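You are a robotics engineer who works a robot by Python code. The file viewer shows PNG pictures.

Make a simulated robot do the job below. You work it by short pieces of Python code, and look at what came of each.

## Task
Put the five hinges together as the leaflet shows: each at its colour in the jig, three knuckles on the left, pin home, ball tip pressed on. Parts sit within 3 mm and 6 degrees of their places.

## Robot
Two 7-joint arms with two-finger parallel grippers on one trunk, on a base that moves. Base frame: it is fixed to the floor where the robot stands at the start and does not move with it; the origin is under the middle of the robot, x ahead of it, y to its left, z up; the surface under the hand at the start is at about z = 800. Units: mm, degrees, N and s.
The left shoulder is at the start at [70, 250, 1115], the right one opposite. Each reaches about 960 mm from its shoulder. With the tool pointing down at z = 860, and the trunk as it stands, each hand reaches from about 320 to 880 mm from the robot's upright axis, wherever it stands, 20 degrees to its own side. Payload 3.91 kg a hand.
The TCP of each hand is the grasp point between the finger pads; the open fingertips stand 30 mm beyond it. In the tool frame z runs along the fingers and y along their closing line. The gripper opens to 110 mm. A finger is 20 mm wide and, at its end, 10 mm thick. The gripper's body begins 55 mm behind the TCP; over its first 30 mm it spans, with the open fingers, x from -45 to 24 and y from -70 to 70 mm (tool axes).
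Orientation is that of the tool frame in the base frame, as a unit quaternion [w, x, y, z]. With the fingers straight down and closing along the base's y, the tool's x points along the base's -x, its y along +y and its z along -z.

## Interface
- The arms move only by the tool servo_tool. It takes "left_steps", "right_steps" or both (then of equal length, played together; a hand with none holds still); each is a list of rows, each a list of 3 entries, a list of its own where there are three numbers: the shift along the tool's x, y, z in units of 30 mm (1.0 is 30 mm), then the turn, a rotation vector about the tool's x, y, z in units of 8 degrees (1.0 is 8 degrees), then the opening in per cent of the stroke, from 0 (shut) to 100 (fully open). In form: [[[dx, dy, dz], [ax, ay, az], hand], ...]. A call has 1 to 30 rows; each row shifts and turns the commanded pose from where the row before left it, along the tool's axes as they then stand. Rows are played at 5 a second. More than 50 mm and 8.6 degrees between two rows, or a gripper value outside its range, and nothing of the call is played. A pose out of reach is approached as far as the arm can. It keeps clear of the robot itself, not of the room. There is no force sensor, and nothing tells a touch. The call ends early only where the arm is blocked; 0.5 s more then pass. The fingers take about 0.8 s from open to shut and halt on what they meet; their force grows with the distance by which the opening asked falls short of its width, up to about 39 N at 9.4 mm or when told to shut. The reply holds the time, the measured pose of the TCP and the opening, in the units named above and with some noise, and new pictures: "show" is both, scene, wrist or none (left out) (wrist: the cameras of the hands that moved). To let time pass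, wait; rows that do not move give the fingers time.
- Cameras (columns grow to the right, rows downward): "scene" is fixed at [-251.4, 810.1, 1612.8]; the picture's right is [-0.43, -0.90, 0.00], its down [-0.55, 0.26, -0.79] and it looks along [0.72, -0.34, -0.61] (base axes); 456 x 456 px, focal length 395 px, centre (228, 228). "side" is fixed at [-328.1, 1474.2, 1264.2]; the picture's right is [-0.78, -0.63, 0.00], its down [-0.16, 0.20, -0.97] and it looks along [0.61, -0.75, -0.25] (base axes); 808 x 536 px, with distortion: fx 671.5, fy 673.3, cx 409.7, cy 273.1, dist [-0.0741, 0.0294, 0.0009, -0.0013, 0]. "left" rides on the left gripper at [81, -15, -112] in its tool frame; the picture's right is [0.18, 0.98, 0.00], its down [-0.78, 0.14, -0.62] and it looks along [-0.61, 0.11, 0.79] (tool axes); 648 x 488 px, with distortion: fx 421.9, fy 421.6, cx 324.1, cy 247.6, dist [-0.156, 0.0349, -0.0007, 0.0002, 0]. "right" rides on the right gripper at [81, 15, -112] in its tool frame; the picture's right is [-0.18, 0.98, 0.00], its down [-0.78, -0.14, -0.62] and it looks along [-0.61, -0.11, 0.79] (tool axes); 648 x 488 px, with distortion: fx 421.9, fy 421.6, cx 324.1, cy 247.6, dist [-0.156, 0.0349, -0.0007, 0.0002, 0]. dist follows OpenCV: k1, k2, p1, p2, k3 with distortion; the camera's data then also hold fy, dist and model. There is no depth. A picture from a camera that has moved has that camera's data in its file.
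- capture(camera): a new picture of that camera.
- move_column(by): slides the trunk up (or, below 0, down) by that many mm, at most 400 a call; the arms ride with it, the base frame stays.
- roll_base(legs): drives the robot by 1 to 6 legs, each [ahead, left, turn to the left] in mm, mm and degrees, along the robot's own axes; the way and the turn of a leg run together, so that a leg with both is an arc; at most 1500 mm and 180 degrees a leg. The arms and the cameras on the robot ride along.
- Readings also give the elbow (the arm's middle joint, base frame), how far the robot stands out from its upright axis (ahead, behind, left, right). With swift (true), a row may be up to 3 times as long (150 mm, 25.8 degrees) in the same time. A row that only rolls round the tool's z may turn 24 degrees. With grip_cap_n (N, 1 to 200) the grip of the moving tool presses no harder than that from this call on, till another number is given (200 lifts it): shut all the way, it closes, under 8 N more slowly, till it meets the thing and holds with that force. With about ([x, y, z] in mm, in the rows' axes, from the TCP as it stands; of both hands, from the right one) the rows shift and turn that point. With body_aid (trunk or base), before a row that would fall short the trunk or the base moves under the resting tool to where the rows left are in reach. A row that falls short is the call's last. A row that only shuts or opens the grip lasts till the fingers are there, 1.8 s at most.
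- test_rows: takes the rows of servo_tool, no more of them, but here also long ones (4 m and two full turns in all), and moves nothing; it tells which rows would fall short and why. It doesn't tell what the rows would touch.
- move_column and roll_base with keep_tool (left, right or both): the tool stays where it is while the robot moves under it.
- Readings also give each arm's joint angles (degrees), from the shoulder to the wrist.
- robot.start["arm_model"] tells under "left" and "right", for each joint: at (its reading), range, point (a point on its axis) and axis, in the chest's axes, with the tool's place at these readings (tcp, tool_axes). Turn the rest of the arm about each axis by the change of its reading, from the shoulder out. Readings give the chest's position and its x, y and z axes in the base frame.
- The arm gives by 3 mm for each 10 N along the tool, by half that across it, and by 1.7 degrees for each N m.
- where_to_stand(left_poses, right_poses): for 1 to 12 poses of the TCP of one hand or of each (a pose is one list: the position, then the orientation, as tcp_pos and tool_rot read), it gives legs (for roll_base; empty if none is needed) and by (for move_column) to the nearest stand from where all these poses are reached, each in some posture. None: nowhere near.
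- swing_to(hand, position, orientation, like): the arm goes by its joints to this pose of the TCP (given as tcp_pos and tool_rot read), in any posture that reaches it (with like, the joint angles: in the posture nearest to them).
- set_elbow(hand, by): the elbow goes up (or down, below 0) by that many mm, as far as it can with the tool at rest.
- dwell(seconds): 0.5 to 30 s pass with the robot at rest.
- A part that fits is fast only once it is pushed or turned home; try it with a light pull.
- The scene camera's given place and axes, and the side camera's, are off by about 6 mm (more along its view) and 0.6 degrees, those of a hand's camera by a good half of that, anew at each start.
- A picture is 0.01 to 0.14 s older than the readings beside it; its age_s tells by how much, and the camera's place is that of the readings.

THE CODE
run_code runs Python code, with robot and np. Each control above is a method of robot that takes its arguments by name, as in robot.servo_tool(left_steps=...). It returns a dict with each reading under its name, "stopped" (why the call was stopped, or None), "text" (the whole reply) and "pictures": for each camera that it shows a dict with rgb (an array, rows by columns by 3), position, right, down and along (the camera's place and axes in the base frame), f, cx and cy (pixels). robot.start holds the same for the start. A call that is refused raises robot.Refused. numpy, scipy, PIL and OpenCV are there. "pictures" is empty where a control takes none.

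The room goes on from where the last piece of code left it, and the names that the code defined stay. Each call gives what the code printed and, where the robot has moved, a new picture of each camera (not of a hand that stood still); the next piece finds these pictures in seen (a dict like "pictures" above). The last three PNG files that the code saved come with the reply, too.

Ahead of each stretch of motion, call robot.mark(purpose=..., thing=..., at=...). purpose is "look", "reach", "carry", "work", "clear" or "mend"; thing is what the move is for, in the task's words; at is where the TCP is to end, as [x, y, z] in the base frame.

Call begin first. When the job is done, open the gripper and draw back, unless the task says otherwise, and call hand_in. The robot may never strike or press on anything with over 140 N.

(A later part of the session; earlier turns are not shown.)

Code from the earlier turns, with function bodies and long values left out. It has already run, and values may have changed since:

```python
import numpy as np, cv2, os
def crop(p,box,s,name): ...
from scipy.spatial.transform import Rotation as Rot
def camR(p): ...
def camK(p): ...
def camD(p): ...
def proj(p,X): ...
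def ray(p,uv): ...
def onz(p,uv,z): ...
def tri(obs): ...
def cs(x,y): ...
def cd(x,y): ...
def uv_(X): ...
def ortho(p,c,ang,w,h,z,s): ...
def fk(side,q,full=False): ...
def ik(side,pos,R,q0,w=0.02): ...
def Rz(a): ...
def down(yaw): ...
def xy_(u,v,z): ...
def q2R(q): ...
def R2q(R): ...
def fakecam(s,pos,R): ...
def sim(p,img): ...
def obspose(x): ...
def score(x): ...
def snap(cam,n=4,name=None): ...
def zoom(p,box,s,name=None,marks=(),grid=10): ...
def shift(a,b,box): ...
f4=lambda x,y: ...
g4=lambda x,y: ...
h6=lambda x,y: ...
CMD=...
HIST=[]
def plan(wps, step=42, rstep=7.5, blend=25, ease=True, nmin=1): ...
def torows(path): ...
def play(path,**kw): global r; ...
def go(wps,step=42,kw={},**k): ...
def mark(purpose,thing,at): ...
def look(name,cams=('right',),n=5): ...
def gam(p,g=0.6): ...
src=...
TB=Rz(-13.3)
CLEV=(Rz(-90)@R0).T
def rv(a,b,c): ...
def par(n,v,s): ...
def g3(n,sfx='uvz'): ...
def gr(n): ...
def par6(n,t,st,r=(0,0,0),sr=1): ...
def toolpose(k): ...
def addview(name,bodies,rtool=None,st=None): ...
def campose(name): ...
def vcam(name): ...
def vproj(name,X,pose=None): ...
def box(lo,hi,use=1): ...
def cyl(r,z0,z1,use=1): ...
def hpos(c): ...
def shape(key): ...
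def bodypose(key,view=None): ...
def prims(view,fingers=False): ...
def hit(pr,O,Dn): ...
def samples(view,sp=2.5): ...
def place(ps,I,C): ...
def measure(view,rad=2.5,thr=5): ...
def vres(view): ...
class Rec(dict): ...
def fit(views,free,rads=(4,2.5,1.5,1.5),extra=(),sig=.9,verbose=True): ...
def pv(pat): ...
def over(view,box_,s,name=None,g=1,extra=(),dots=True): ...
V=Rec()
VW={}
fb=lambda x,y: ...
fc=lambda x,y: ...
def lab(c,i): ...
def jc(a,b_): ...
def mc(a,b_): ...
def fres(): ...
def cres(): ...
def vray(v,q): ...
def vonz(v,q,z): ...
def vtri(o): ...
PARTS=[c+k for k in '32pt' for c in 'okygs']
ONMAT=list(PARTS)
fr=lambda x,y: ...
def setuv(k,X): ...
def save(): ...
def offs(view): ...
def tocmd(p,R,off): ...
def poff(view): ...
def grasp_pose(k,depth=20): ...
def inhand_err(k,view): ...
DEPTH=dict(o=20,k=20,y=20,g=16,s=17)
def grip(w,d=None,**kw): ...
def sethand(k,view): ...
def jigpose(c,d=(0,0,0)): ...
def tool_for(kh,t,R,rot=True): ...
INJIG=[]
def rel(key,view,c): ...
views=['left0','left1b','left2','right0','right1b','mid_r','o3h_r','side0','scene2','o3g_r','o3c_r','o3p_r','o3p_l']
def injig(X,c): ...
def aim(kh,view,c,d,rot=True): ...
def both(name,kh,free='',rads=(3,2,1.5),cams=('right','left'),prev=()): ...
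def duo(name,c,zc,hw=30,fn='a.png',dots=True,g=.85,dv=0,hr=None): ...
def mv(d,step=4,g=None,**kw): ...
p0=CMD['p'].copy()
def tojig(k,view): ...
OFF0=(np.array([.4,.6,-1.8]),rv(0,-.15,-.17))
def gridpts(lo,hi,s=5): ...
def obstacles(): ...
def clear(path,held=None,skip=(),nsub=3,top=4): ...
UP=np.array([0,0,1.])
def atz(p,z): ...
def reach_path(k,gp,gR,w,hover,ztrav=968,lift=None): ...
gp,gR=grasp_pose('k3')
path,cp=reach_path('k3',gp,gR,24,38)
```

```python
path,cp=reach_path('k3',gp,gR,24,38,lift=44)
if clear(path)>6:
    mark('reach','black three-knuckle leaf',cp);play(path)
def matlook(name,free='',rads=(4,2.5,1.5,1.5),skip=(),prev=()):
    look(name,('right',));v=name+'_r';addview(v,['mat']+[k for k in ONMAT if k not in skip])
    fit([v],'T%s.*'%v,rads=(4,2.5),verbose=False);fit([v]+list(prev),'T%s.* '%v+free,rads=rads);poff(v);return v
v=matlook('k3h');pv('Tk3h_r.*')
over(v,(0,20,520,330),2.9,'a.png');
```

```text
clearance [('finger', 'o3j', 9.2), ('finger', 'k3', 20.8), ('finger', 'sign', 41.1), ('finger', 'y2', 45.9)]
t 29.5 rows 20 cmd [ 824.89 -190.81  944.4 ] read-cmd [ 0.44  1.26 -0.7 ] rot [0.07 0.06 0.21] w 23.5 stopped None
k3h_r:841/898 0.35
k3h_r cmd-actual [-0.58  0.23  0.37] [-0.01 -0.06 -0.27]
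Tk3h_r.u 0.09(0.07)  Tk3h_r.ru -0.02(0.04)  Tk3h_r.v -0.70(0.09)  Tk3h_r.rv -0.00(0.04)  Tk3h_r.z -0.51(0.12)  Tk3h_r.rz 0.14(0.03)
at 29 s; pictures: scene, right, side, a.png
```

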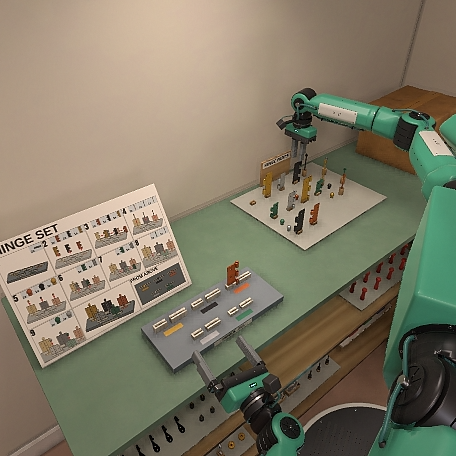

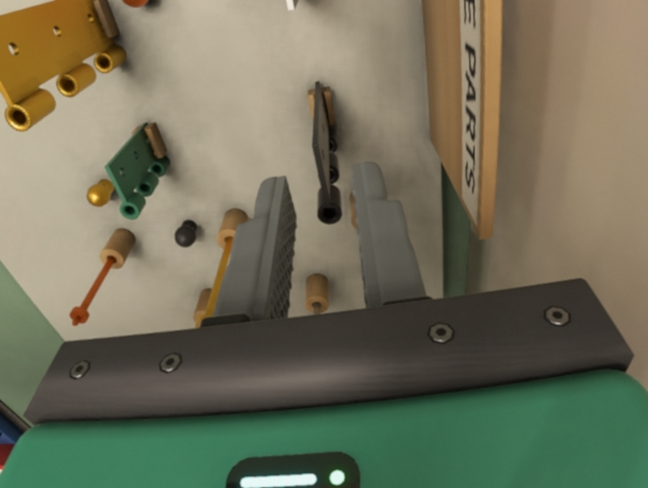

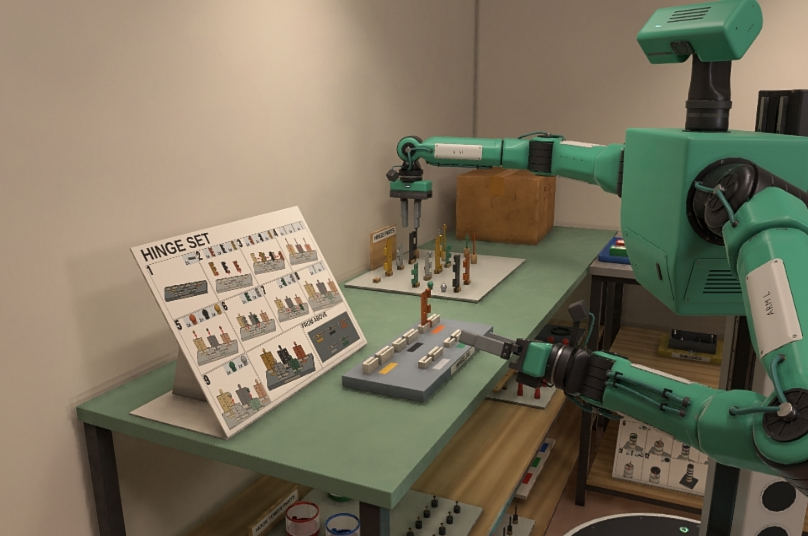

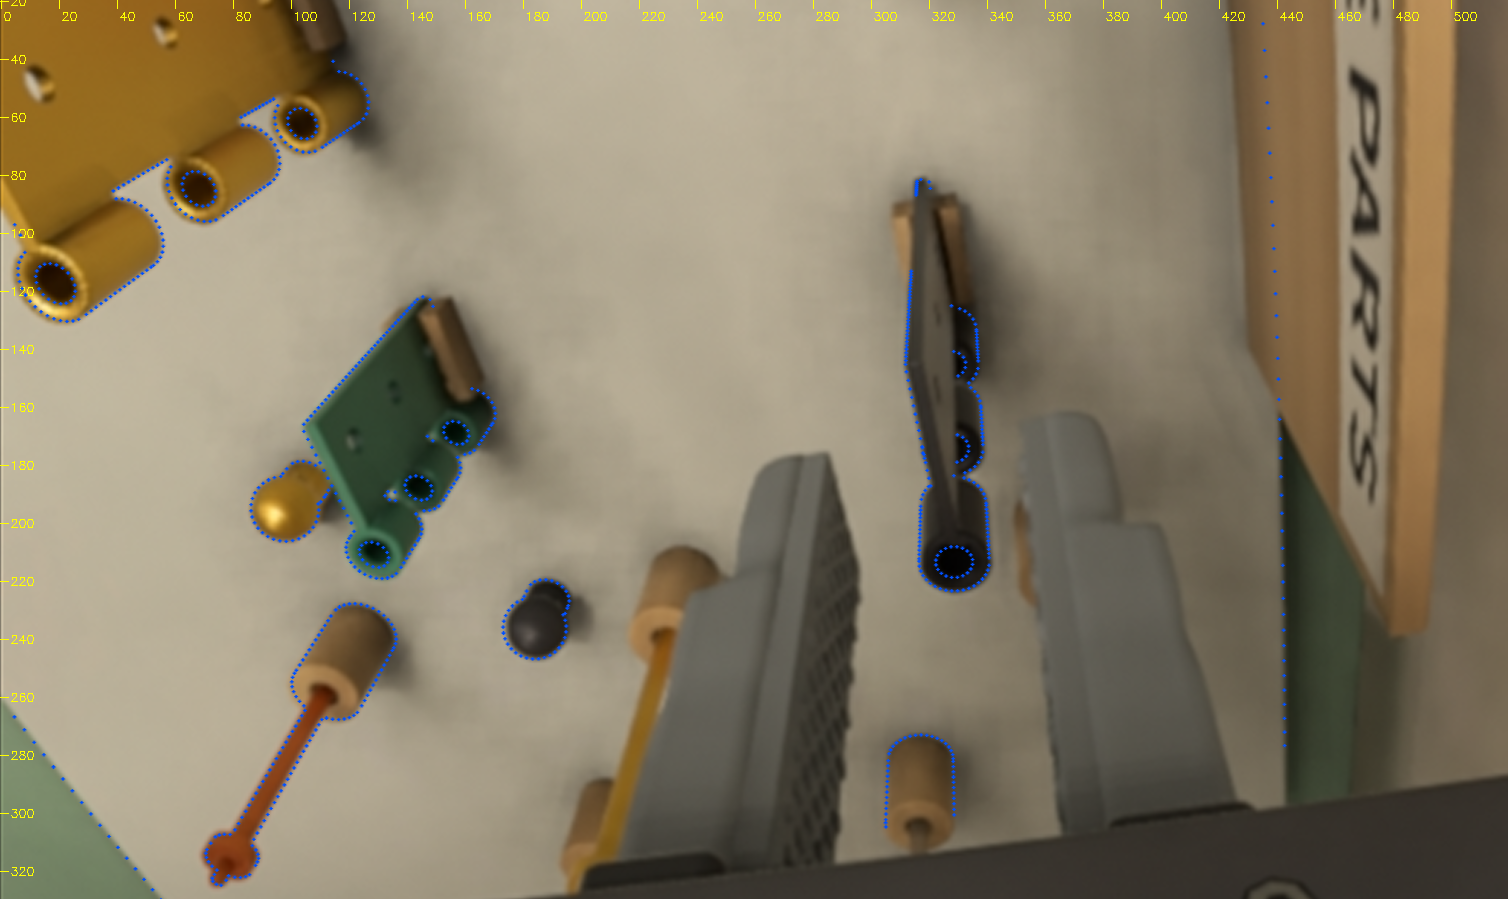

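```python
src=src.replace("if key=='mat': return [box((0,-V['mat.l'],-6),(V['mat.w'],0,0),3)]","if key=='mat': return [box((0,-V['mat.l'],-6),(V['mat.w'],0,0),3),box((352,-305,0),(364,-150,106),0)]")
exec(src)
views+=['o3q_r','o3q_l','o3t_r','o3t_l','k3h_r']
ALLFREE='H* T* jig.* mat.* f.* W.* rk gap r0 rb? p.* t.* ??.* ??j.* ??h.*'
fit(views,ALLFREE,rads=(2,1.5),extra=(fres,))
pv('Hr*');pv('jig.[uvz] jig.rz jig.lz mat.[uvz] mat.rz W.* T rk gap r0 p.* t.*');pv('k3.*');poff('k3h_r');rel('o3j','o3t_r','o')
def down_to(k,view,gp,gR,w=24):
    cp,cR=tocmd(gp,gR,offs(view));h=CMD['p'][2]-cp[2]
    return plan([(cp+UP*h*.6,cR,w,22),(cp,cR,w,14)])
gp,gR=grasp_pose('k3');path=down_to('k3','k3h_r',gp,gR)
if clear(path)>5:
    play(path);v=matlook('k3g',free='k3.u k3.v k3.rz',prev=['k3h_r']);inhand_err('k3',v)
```

```text
left0:540/582 0.13 left1b:174/186 0.14 left2:1129/1152 0.14 right0:690/708 0.16 right1b:1084/1131 0.14 mid_r:643/656 0.13 o3h_r:875/916 0.16 side0:914/983 0.21 scene2:622/648 0.19 o3g_r:622/656 0.15 o3c_r:470/491 0.16 o3p_r:655/706 0.16 o3p_l:1170/1200 0.14 o3q_r:677/728 0.16 o3q_l:1145/1187 0.16 o3t_r:910/955 0.16 o3t_l:1115/1148 0.15 k3h_r:854/880 0.15
Hright.u 1.34(0.23)  Hright.ru -0.08(0.04)  Hright.v 0.48(0.15)  Hright.rv -0.08(0.05)  Hright.z 0.48(0.32)  Hright.rz 0.05(0.04)
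jig.u 537.13(0.31)  jig.v 450.49(0.28)  jig.z 821.35(0.36)  jig.rz 0.32(0.04)  jig.lz 0.70(0.05)  W.g 27.85(0.10)  W.s 29.92(0.20)  W.o 31.73(0.10)  W.k 33.37(0.17)  W.y 35.96(0.12)  T 2.32(0.07)  rk 5.40(0.02)  gap 1.52(0.10)  r0 6.51(0.06)  p.dl -1.67(0.44)  p.r 2.22(0.08)  p.cone 4.00(1.50)  p.rh 5.31(0.19)  p.hh 3.63(0.58)  p.rs 1.69(0.30)  p.hs 5.35(0.57)  p.rhold 8.76(0.11)  p.hhold 25.85(0.42)  t.rn 5.44(0.09)  t.hn 9.00(1.50)  t.zb 12.83(0.17)  t.rb 7.52(0.05)  mat.u 526.58(0.29)  mat.v 73.96(0.30)  mat.z 808.19(0.39)  mat.rz 1.73(0.05)
k3.u 825.25(0.37)  k3.ru -0.03(0.21)  k3.v -212.17(0.49)  k3.rv 0.04(0.13)  k3.z -0.00(0.15)  k3.rz 1.73(0.18)
k3h_r cmd-actual [-0.69  0.12 -0.05] [-0.02 -0.06 -0.15]
o3j from its place [ 0.09 -0.43  0.41] tilt/turn [-0.14  0.05  0.  ]
clearance [('finger', 'k3', 9.4), ('finger', 'mat', 33.1), ('finger', 'sign', 34.8), ('body', 'sign', 50.0)]
t 30.6 rows 4 cmd [ 824.01 -191.57  908.12] read-cmd [2.22 0.16 0.98] rot [ 0.19  0.05 -0.08] w 23.5 stopped None
k3g_r:780/829 0.15 k3h_r:866/894 0.14
k3g_r cmd-actual [-1.31 -0.33 -1.11] [-0.1  -0.    0.14]
tool - wanted [0.62 0.47 1.06] [ 0.07 -0.06 -0.31]
at 31 s; pictures: scene, right, side
```

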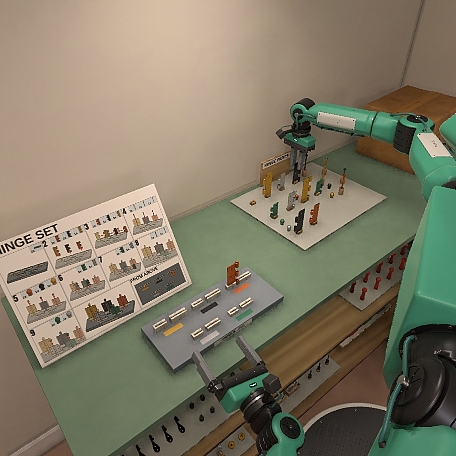

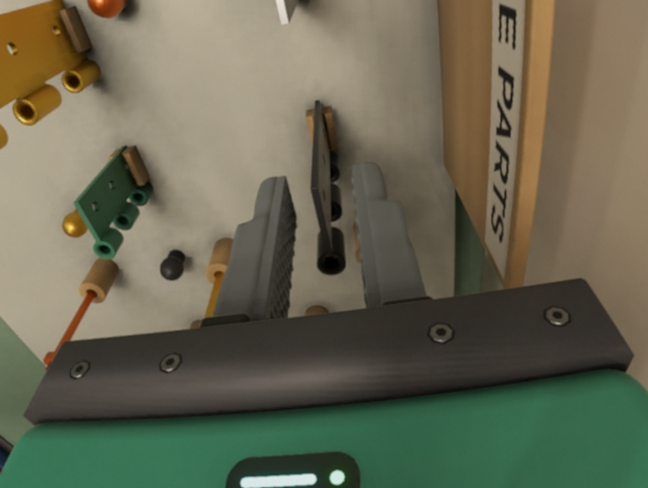

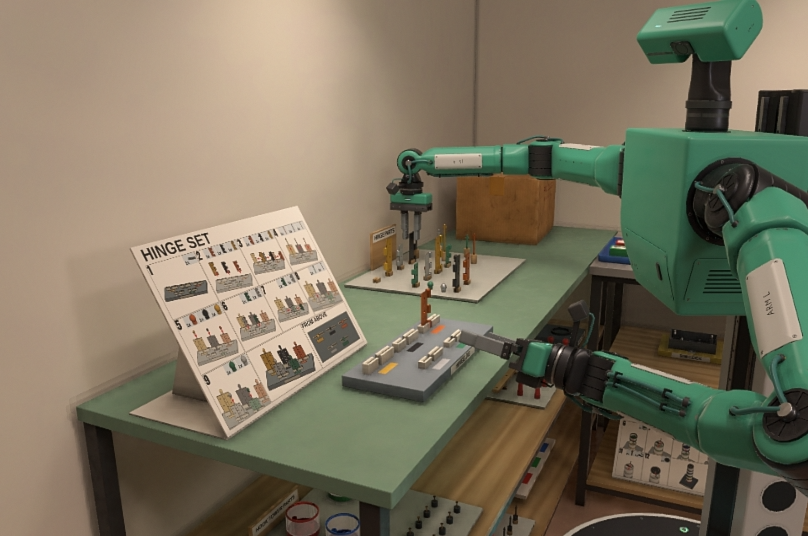

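```python
def take(k,view,corr=True,**kw):
    p,R=toolpose(view);gp,gR=grasp_pose(k,DEPTH[k[0]]);du=(gp-p)[0]
    grip(0,(du*.7,0,0) if corr and abs(du)>.45 else None,**kw)
    v=matlook(k+'c',skip=(k,));print(sethand(k,v));VW[v]['bodies'].append(k+'h');ONMAT.remove(k);return v
def carry_path(k,c,d,lift,over=25,out=22,off=None,rot=True,zend=None):
    cp,cR=tocmd(*tool_for(k+'h',*jigpose(c,d),rot=rot),off or OFF0);p0=CMD['p'];zt=p0[2]+lift
    e=atz(cp,zend or cp[2]+over);a=atz(p0,zt);m=a+(e-a)*.6;m[2]=max(zt,e[2])
    path=plan([(p0+UP*out,None,None,14),(a,None,None,36),(m,None,None,44),(e,cR,None,40),(cp+UP*8,cR,None,20),(cp,cR,None,8)])
    return path+[path[-1]],cp
take('k3','k3g_r')
path,cp=carry_path('k3','k',(0,-.45,V['jig.hk']+4),118,zend=1010)
print(len(path));clear(path,'k3h',skip=('k3_hold','mat'),top=6)
```

```text
t 31.2 rows 2 cmd [ 823.57 -191.57  908.12] read-cmd [ 2.03 -0.31  0.28] rot [ 0.19  0.05 -0.08] w 2.0 stopped None
k3c_r:686/705 0.18
k3c_r cmd-actual [-1.01 -0.47 -0.82] [-0.14 -0.06  0.13]
(array([   0.12,  -21.3 , -100.71]), array([-0.15,  0.05,  0.3 ]))
28
clearance [('held', 'jig', 4.0), ('held', 'o3j', 26.2), ('held', 'kp', 36.8), ('finger', 'sign', 46.2), ('held', 'y2', 48.6), ('held', 's2', 50.8)]
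at 31 s; pictures: scene, right, side
```

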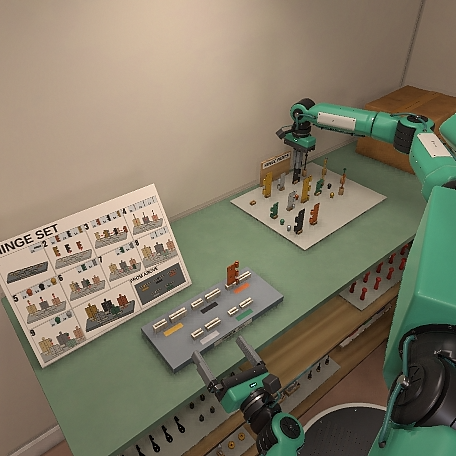

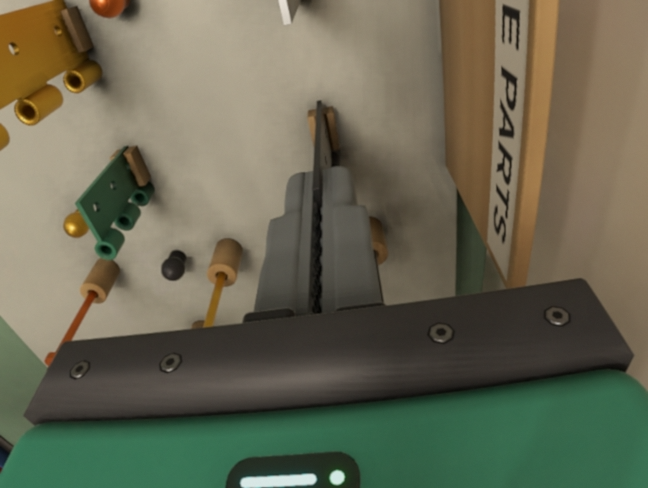

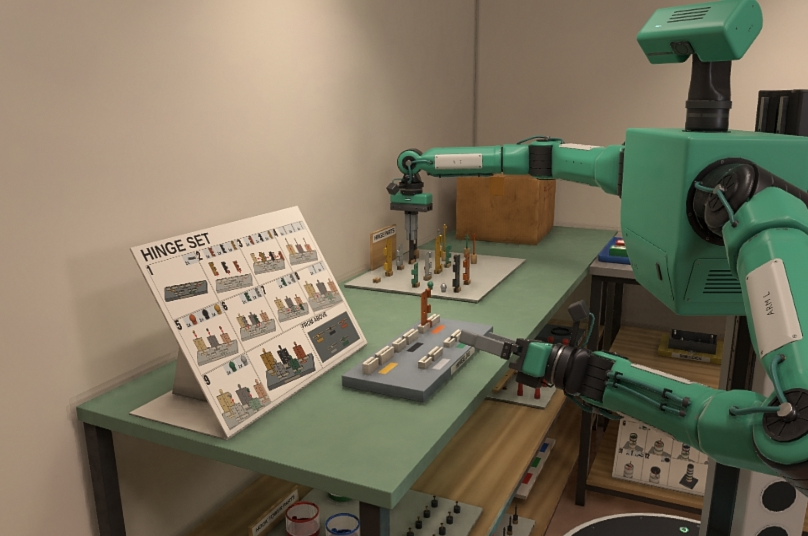

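```python
FREEV=['mid_r','o3h_r','o3g_r','o3c_r','o3q_r','o3t_r','k3h_r','k3g_r','k3c_r']
def offmodel():
    A=[];y=[];rs=[]
    for v in FREEV:
        p=toolpose(v)[0]-[600,200,920];o=offs(v);A.append(np.c_[np.eye(3),-np.cross(np.eye(3),p)*np.pi/180]);y.append(o[0]);rs.append(Rot.from_matrix(o[1]).as_rotvec(degrees=True))
    rm=np.mean(rs,0);A.append(np.c_[np.zeros((3,3)),np.eye(3)*6]);y.append(rm*6)
    x=np.linalg.lstsq(np.vstack(A),np.concatenate(y),rcond=None)[0];global OM;OM=(x,rm);return x,rm,(np.vstack(A)@x-np.concatenate(y))[:-3].reshape(-1,3).std(0)
def offat(p): x,rm=OM;return x[:3]+np.cross(np.radians(x[3:]),np.asarray(p)-[600,200,920]),rv(*rm)
def offmodel():
    A=[];y=[];rs=[]
    for v in FREEV:
        p=toolpose(v)[0]-[600,200,920];o=offs(v);A.append(np.c_[np.eye(3),np.cross(np.eye(3),p).T*np.pi/180]);y.append(o[0]);rs.append(Rot.from_matrix(o[1]).as_rotvec(degrees=True))
    rm=np.mean(rs,0);A.append(np.c_[np.zeros((3,3)),np.eye(3)*6]);y.append(rm*6)
    x=np.linalg.lstsq(np.vstack(A),np.concatenate(y),rcond=None)[0];global OM;OM=(x,rm);return x,rm,(np.vstack(A)@x-np.concatenate(y))[:-3].reshape(-1,3).std(0)
print(offmodel(),offat([537,470,940])[0])
path,cp=carry_path('k3','k',(0,-.45,V['jig.hk']+4),118,zend=1010,off=offat([537,470,940]))
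mark('carry','black three-knuckle leaf',cp-UP*20.6);play(path)
both('k3p','k3h');rel('k3h','k3p_r','k');duo('k3p','k',20,28,dv=17)
```

```text
(array([ 0.27,  0.58, -1.98, -0.1 , -0.11, -0.15]), array([-0.06, -0.14, -0.12]), array([0.3 , 0.35, 0.38])) [ 0.95  0.78 -2.56]
t 37.7 rows 28 cmd [537.97 471.86 940.16] read-cmd [0.48 0.23 3.44] rot [0.09 0.28 0.31] w 1.9 stopped None
k3p_r:857/922 0.20 k3p_l:1261/1329 0.19
k3p_r cmd-actual [ 0.18  0.17 -3.41] [-0.12 -0.25 -0.24]
k3h.u 0.11(0.20)  k3h.ru -0.15(0.17)  k3h.v -20.69(0.18)  k3h.rv -0.07(0.10)  k3h.z -100.43(0.19)  k3h.rz -0.01(0.41)
k3h from its place [ 0.74  0.89 21.71] tilt/turn [0.06 0.04 0.11]
at 38 s; pictures: scene, right, side, a.png
```

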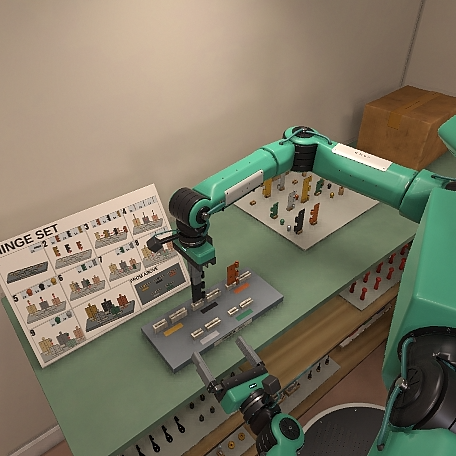

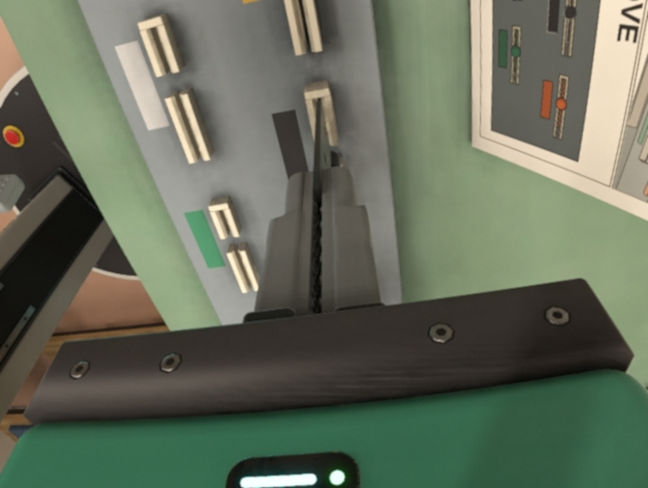

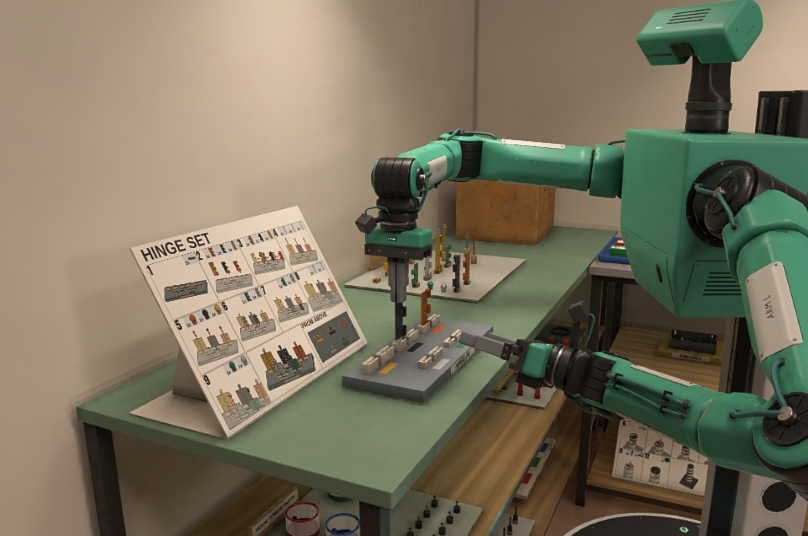

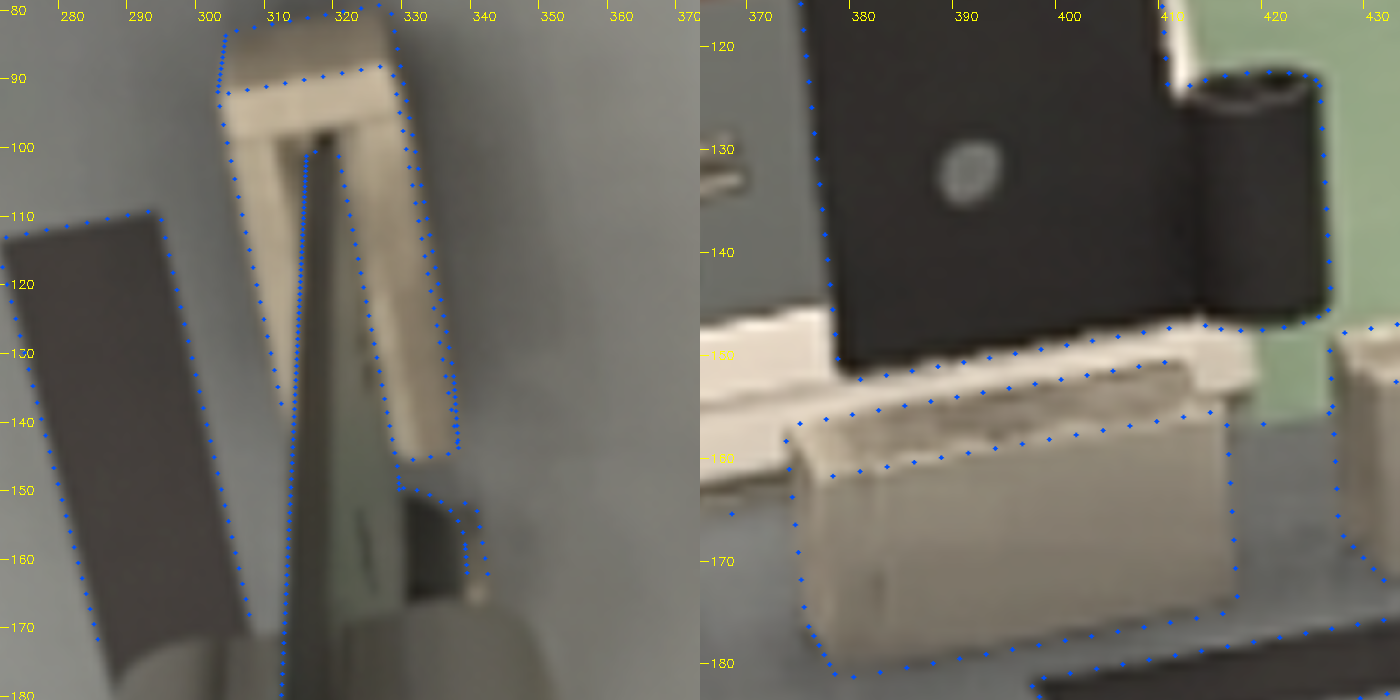

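```python
fit(['k3p_r','k3p_l','k3h_r','k3g_r'],'Tk3[phg]_?.* k3h.* W.k k3.v',rads=(2,1.5));pv('W.k k3h.v');d,a=rel('k3h','k3p_r','k')
def nudge(d,want,dz,step=4,lat=3,gain=1):
    # sideways correction first, within the first part of the descent
    p0=CMD['p'].copy();e=TB.T@gr('jig')@np.array([(want[0]-d[0])*gain,(want[1]-d[1])*gain,0])
    return go([(p0+e-UP*min(lat,dz*.4),None,None,2.5),(p0+e-UP*dz,None,None,step)])
nudge(d,(0,-.55),d[2]-(V['jig.hk']-3),lat=2.5);both('k3q','k3h');d,a=rel('k3h','k3q_r','k');duo('k3q','k',20,28,dv=17)
```

```text
k3p_r:858/923 0.19 k3p_l:1262/1330 0.17 k3h_r:857/888 0.14 k3g_r:780/830 0.14
W.k 33.75(0.13)  k3h.v -20.85(0.18)
k3h from its place [ 0.87  0.73 21.7 ] tilt/turn [0.12 0.06 0.31]
t 38.8 rows 4 cmd [537.1  470.58 932.07] read-cmd [-1.38  0.    2.43] rot [0.07 0.12 0.31] w 1.9 stopped None
k3q_r:818/905 0.18 k3q_l:1237/1299 0.16
k3q_r cmd-actual [ 0.37  0.28 -3.51] [-0.05 -0.16 -0.25]
k3h.u 0.12(0.29)  k3h.ru -0.10(0.16)  k3h.v -20.83(0.17)  k3h.rv -0.06(0.13)  k3h.z -100.48(0.20)  k3h.rz -0.08(0.50)
k3h from its place [-0.17 -0.78 13.69] tilt/turn [ 0.04 -0.03  0.05]
at 39 s; pictures: scene, right, side, a.png
```

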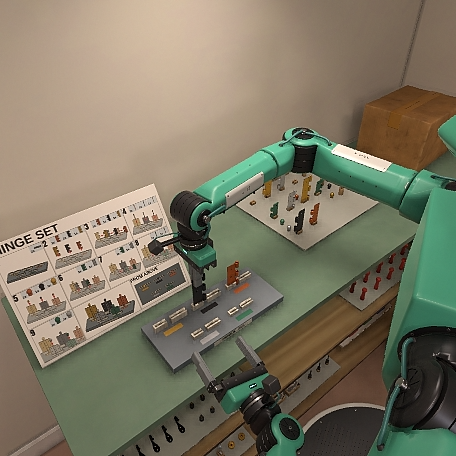

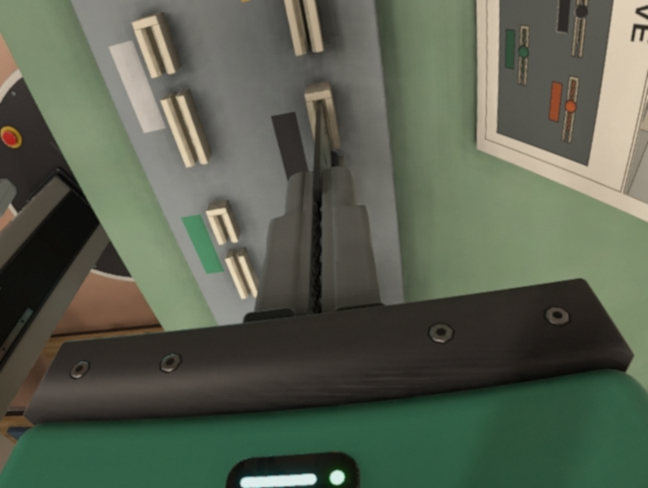

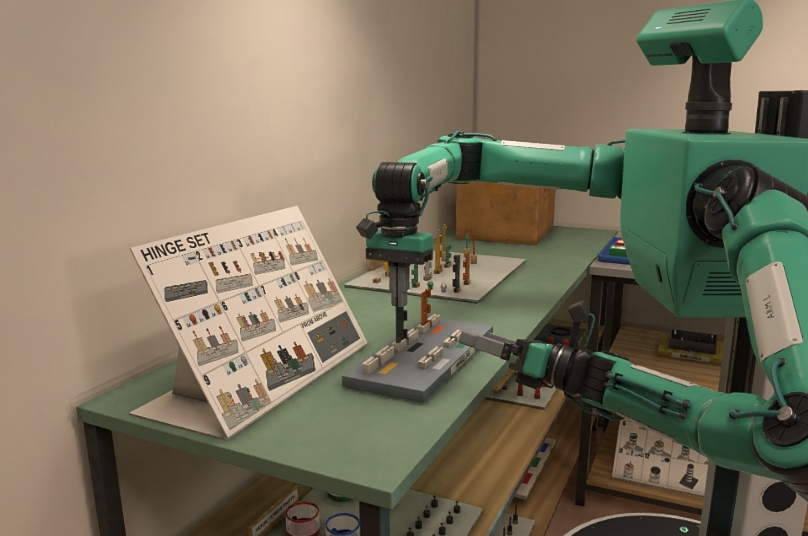

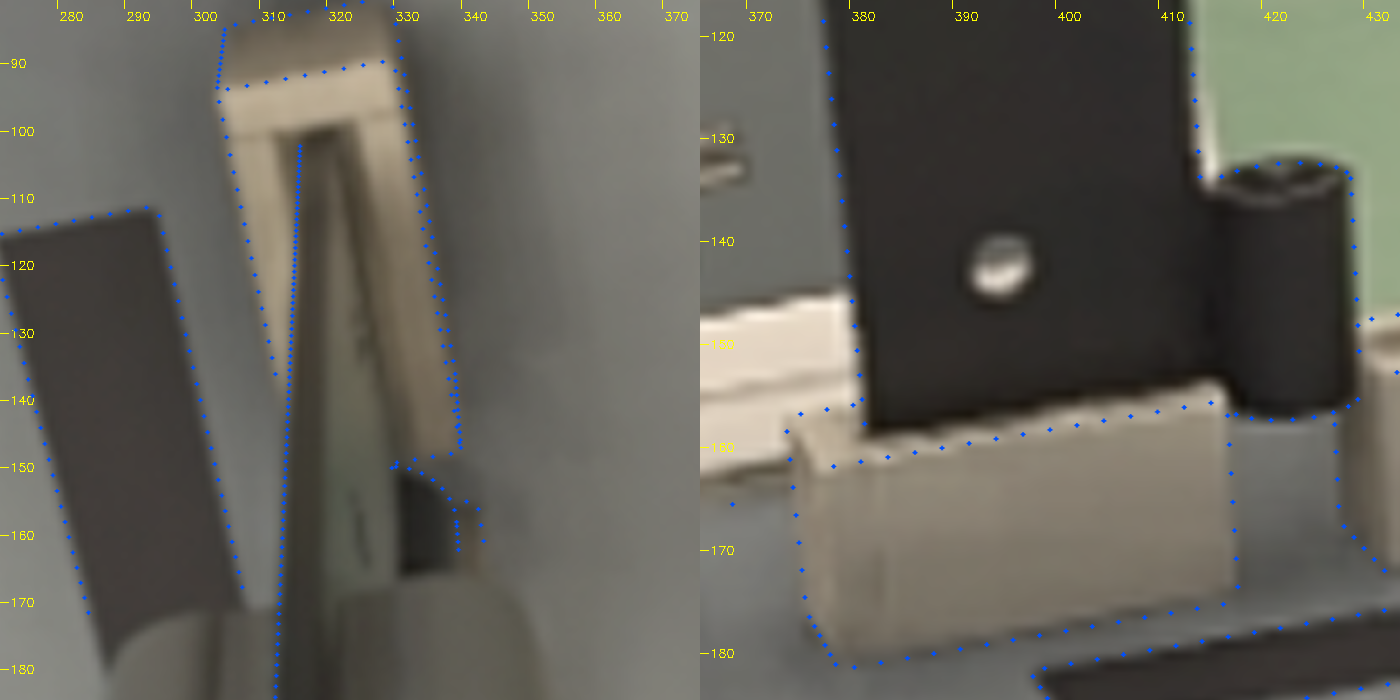

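```python
def seat3(k,d,vv=-.05):
    c=k[0];p0=CMD['p'].copy();e=TB.T@gr('jig')@np.array([-d[0]*.7,vv-d[1],0])
    go([(p0+e*.5-UP*(d[2]-2.5),None,None,6),(p0+e-UP*(d[2]+.2),None,None,3)]);both(k+'s',k+'h');d,a=rel(k+'h',k+'s_r',c)
    if d[2]<.8 and abs(d[0])<.6:
        mark('clear',NAMES[c]+' three-knuckle leaf',CMD['p']);grip(24);tojig(k,k+'s_r')
        both(k+'t',None,free=k+'j.*');rel(k+'j',k+'t_r',c);duo(k+'t',c,V['H.'+c]*.55,V['H.'+c]*.68,dv=12)
NAMES=dict(o='orange',k='black',y='yellow',g='green',s='silver')
seat3('k3',d)
```

```text
t 39.8 rows 4 cmd [537.22 471.31 918.17] read-cmd [-1.24 -0.99  4.43] rot [-0.    0.21  0.31] w 1.9 stopped None
k3s_r:856/928 0.19 k3s_l:1234/1280 0.17
k3s_r cmd-actual [ 0.45  0.56 -3.83] [-0.   -0.18 -0.24]
k3h.u 0.19(0.32)  k3h.ru -0.19(0.18)  k3h.v -20.89(0.19)  k3h.rv -0.05(0.16)  k3h.z -100.47(0.19)  k3h.rz 0.03(0.52)
k3h from its place [-0.08 -0.47  0.15] tilt/turn [-0.09 -0.01  0.15]
t 40.4 rows 1 cmd [537.22 471.31 918.17] read-cmd [-1.7   0.14  2.63] rot [-0.07  0.3   0.31] w 23.7 stopped None
k3t_r:966/1077 0.18 k3t_l:1223/1277 0.17
k3t_r cmd-actual [ 1.29  0.6  -2.34] [ 0.16 -0.21 -0.25]
k3j from its place [-0.26 -0.42  0.33] tilt/turn [-0.07  0.   -0.08]
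at 40 s; pictures: scene, right, side, a.png
```

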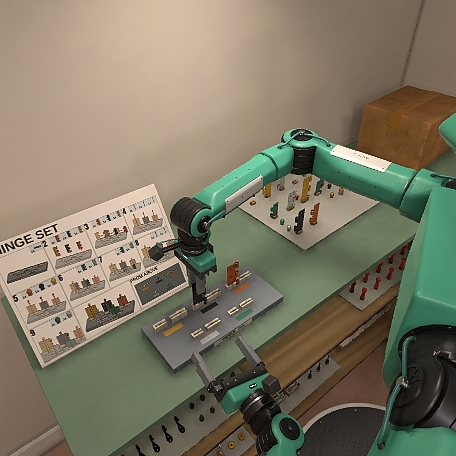

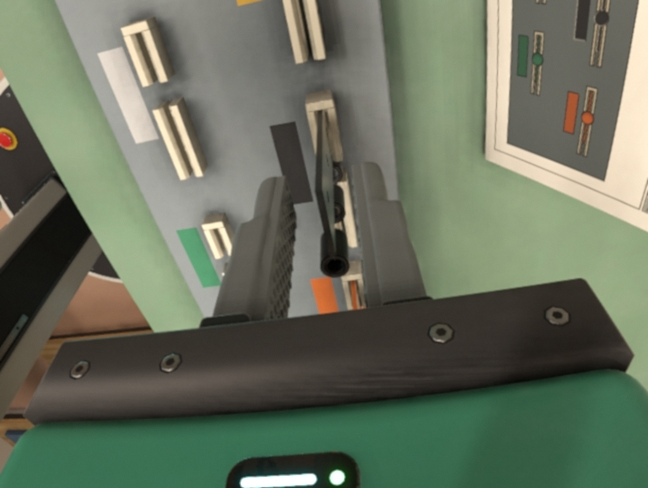

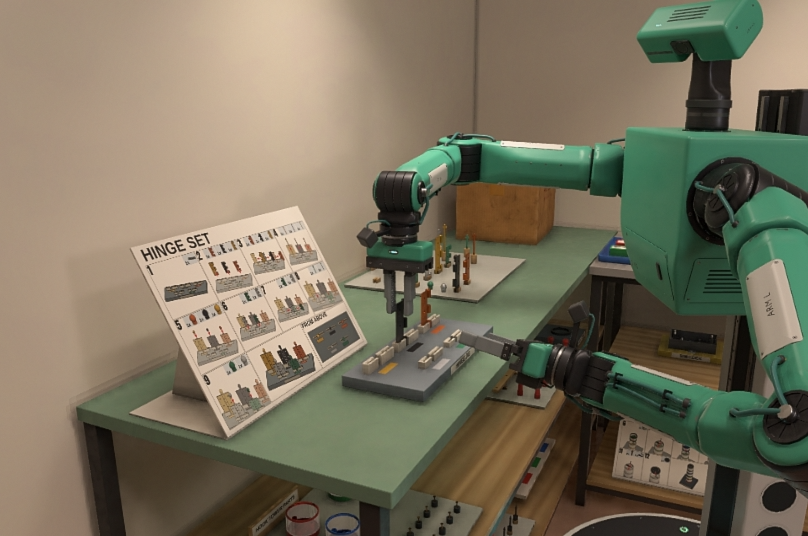

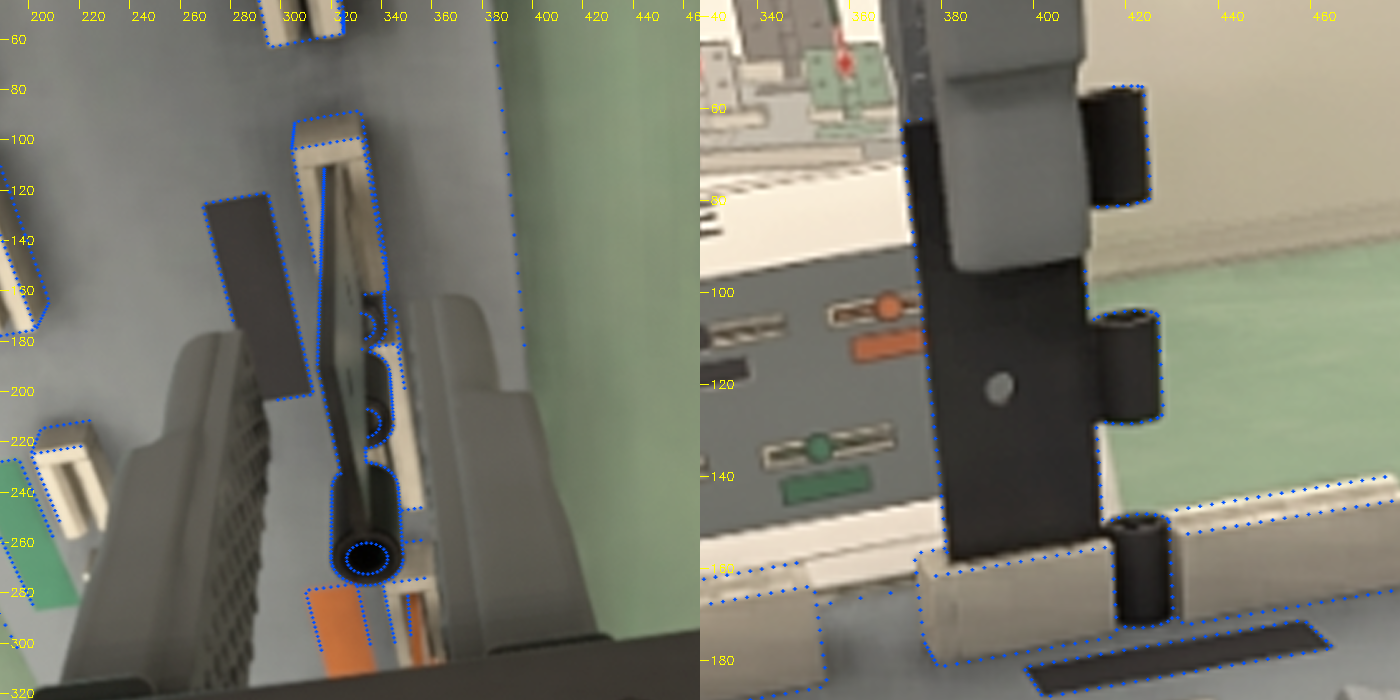

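```python
for h in HIST: print(h['r']['clock'],h['r']['chest position'],h['r']['right_elbow'],h['r']['right_joint angles'])
FREEV+=['k3p_r','k3q_r','k3t_r'];print(offmodel())
def reach_path(k,gp,gR,w,hover,ztrav=962,lift=44):
    cp,cR=tocmd(gp,gR,offat(gp));p0=CMD['p'];h=cp+UP*hover
    z0=p0[2]+lift;zt=max(ztrav,h[2]+6)
    a=atz(p0,z0);e=atz(h,zt);m=a+(e-a)*.3;m[2]=max(zt,z0)
    return plan([(a,None,None,22),(m,None,None,42),(e,cR,w,42),(h,cR,w,14)]),cp
def fetch(k,ztrav=962,lift=44,hover=30,minc=6):
    gp,gR=grasp_pose(k,DEPTH[k[0]]);path,cp=reach_path(k,gp,gR,24,hover,ztrav,lift)
    if clear(path)<minc: return
    mark('reach',NAMES[k[0]]+(' three' if k[1]=='3' else ' two')+'-knuckle leaf',cp);play(path)
    v=matlook(k+'h',free='%s.u %s.v %s.rz'%(k,k,k));pv(k+'.*')
    gp,gR=grasp_pose(k,DEPTH[k[0]]);path=down_to(k,v,gp,gR)
    if clear(path)<5: return
    play(path);v=matlook(k+'g',free='%s.u %s.v %s.rz'%(k,k,k),prev=[v]);inhand_err(k,v);FREEV.append(v);return v
v=fetch('y3')
```

```text
12.9 [-34.3, 203.5, 1111.9] [553.8, -63.7, 1161.6] [101.7, 56.6, -90.0, 95.5, -82.7, 99.3, -69.6]
14.5 [-33.8, 203.1, 1116.1] [553.2, -71.5, 1139.3] [95.7, 58.0, -92.6, 73.1, -87.5, 92.9, -52.7]
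15.9 [-33.7, 203.2, 1116.1] [554.7, -72.2, 1115.2] [89.7, 57.8, -93.5, 74.5, -89.3, 86.3, -50.7]
16.6 [-33.8, 203.2, 1116.1] [557.6, -68.2, 1113.9] [89.7, 57.7, -93.4, 74.2, -89.2, 86.4, -50.9]
20.1 [-35.6, 204.8, 1117.7] [564.8, 125.4, 1140.7] [93.7, 29.5, -93.0, 105.6, -87.6, 88.3, 10.1]
21.7 [-35.7, 204.8, 1117.7] [568.3, 123.8, 1134.1] [92.7, 29.9, -93.3, 104.9, -88.2, 87.6, 9.1]
22.6 [-35.9, 204.9, 1117.7] [566.4, 120.6, 1129.6] [92.2, 30.0, -93.5, 105.0, -88.5, 87.1, 9.1]
23.7 [-35.8, 204.7, 1117.8] [564.4, 125.3, 1121.2] [91.5, 29.8, -94.0, 104.9, -89.6, 86.5, 9.3]
24.4 [-35.7, 204.9, 1117.7] [564.4, 125.3, 1121.2] [91.5, 29.7, -94.0, 105.0, -89.8, 86.4, 9.4]
29.5 [-34.1, 202.8, 1114.4] [515.5, -160.2, 1123.5] [93.7, 72.3, -91.8, 64.0, -89.8, 91.8, -75.3]
30.6 [-34.0, 202.7, 1114.4] [514.9, -162.8, 1113.5] [90.0, 72.4, -92.2, 64.1, -89.0, 87.8, -75.3]
31.2 [-34.1, 202.8, 1114.4] [513.0, -165.3, 1114.7] [90.0, 72.5, -92.2, 64.3, -89.0, 87.8, -75.2]
37.7 [-34.2, 204.3, 1112.1] [529.7, 226.4, 1144.1] [94.8, 14.1, -92.9, 87.6, -85.3, 88.1, 7.5]
38.8 [-34.1, 204.5, 1112.1] [529.2, 226.0, 1140.8] [94.2, 14.2, -93.3, 88.1, -85.9, 87.5, 7.8]
39.8 [-33.8, 204.5, 1115.7] [530.6, 226.2, 1136.8] [93.3, 14.0, -94.7, 87.9, -86.7, 86.0, 7.8]
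40.4 [-33.9, 204.6, 1115.6] [530.6, 226.2, 1136.8] [93.3, 14.0, -94.8, 88.1, -86.8, 86.0, 8.0]
(array([ 0.16,  0.43, -2.16, -0.12, -0.14, -0.13]), array([-0.04, -0.15, -0.15]), array([0.39, 0.34, 0.45]))
clearance [('finger', 'k3j', 9.9), ('finger', 'y3', 14.5), ('finger', 'o3j', 32.5), ('finger', 'k2', 53.5)]
t 45.2 rows 19 cmd [ 712.09 -119.24  946.99] read-cmd [ 1.29 -1.83 -0.19] rot [ 0.11  0.06 -0.14] w 23.7 stopped None
y3h_r:711/807 0.30
y3h_r cmd-actual [-1.11  1.5   0.17] [-0.15 -0.11  0.25]
y3.u 713.30(0.13)  y3.ru -0.01(0.12)  y3.v -141.59(0.16)  y3.rv 0.12(0.17)  y3.z 0.04(0.13)  y3.rz 2.08(0.21)
clearance [('finger', 'y3', 9.4), ('finger', 's3', 43.1), ('finger', 'g3', 60.6), ('finger', 'ot', 62.1)]
t 46.0 rows 3 cmd [ 711.62 -118.36  918.41] read-cmd [ 0.34 -1.34  1.59] rot [ 0.15  0.11 -0.03] w 23.7 stopped None
y3g_r:669/773 0.31 y3h_r:714/809 0.31
y3g_r cmd-actual [-0.57  0.81 -1.3 ] [-0.17 -0.21  0.1 ]
tool - wanted [-0.57  0.66  1.47] [0.01 0.11 0.03]
at 46 s; pictures: scene, right, side
```

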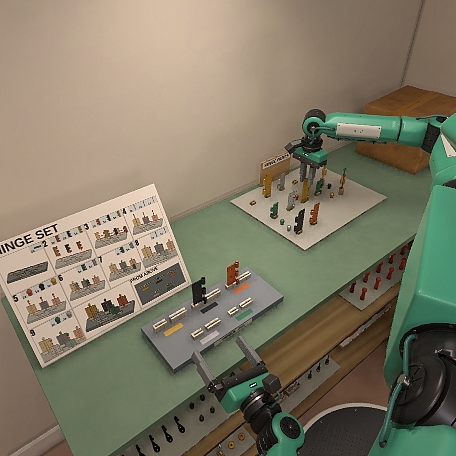

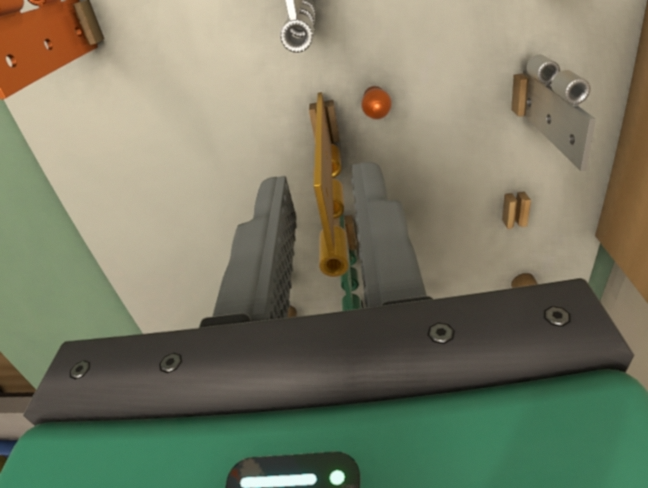

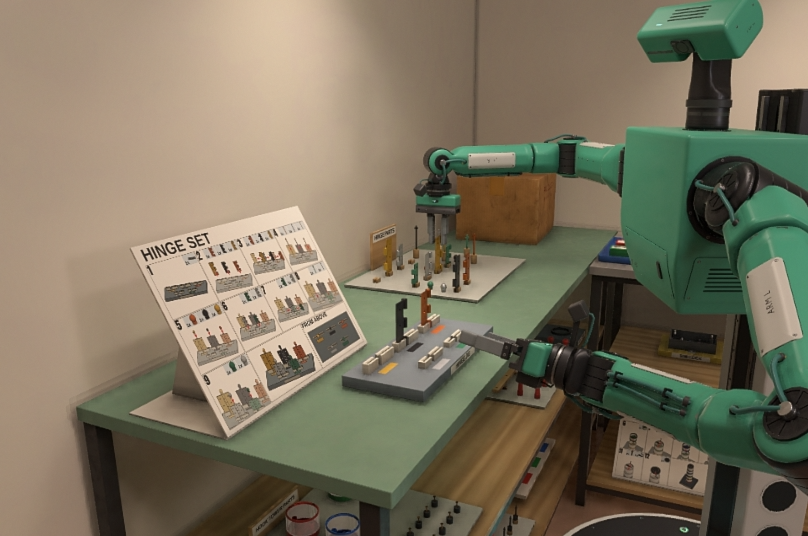

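```python
MATV=['left0','right0','right1b','mid_r','o3h_r','o3g_r','k3h_r','k3g_r','y3h_r','y3g_r']
def refit_mat(extra='',rads=(2.5,1.5)):
    fit(MATV,' '.join('T%s.*'%v for v in MATV[2:])+' '+' '.join('%s.u %s.v %s.rz'%(k,k,k) for k in PARTS)+' W.* '+extra,rads=rads)
refit_mat();inhand_err('y3','y3g_r');pv('W.* ot.[uv] s2.[uv]')
take('y3','y3g_r')
path,cp=carry_path('y3','y',(0,-.5,V['jig.hy']+4),124,zend=1030,off=offat([537,580,940]))
print(len(path))
if clear(path,'y3h',skip=('y3_hold','mat','jig'),top=6)>12:
    mark('carry','yellow three-knuckle leaf',cp-UP*22.6);play(path)
    both('y3p','y3h');d,a=rel('y3h','y3p_r','y');duo('y3p','y',22,28,dv=18)
```

```text
left0:543/584 0.12 right0:688/707 0.16 right1b:1083/1132 0.15 mid_r:642/655 0.13 o3h_r:870/911 0.17 o3g_r:626/655 0.16 k3h_r:869/900 0.15 k3g_r:796/848 0.14 y3h_r:696/800 0.23 y3g_r:664/769 0.24
tool - wanted [-0.6   0.42  1.44] [0.04 0.1  0.18]
W.g 27.82(0.08)  W.s 30.18(0.13)  W.o 31.85(0.07)  W.k 33.39(0.15)  W.y 35.97(0.07)  s2.u 821.77(0.14)  s2.v -99.15(0.12)  ot.u 740.39(0.11)  ot.v -111.29(0.11)
t 46.7 rows 2 cmd [ 712.04 -118.36  918.41] read-cmd [ 0.39 -0.22  0.79] rot [ 0.24  0.18 -0.03] w 1.8 stopped None
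y3c_r:395/478 0.14
y3c_r cmd-actual [-0.18  0.02 -0.69] [-0.22 -0.22  0.05]
(array([   0.28,  -23.13, -110.84]), array([-0.08,  0.01, -0.19]))
29
clearance [('held', 'k3j', 16.9), ('held', 'ot', 20.2), ('held', 'g3', 36.8), ('held', 's3', 37.2), ('finger', 's3', 42.7), ('held', 'o3j', 46.5)]
t 53.4 rows 29 cmd [537.37 583.47 951.74] read-cmd [-0.29 -1.1   2.76] rot [ 0.1  -0.03  0.09] w 1.8 stopped None
y3p_r:532/578 0.22 y3p_l:1401/1463 0.20
y3p_r cmd-actual [ 1.06  0.66 -3.15] [-0.07  0.04 -0.03]
y3h.u 0.67(0.22)  y3h.ru -0.05(0.18)  y3h.v -22.65(0.21)  y3h.rv -0.27(0.14)  y3h.z -110.68(0.24)  y3h.rz 0.34(0.44)
y3h from its place [ 0.91 -0.03 22.82] tilt/turn [ 0.06 -0.46  0.22]
at 53 s; pictures: scene, right, side, a.png
```

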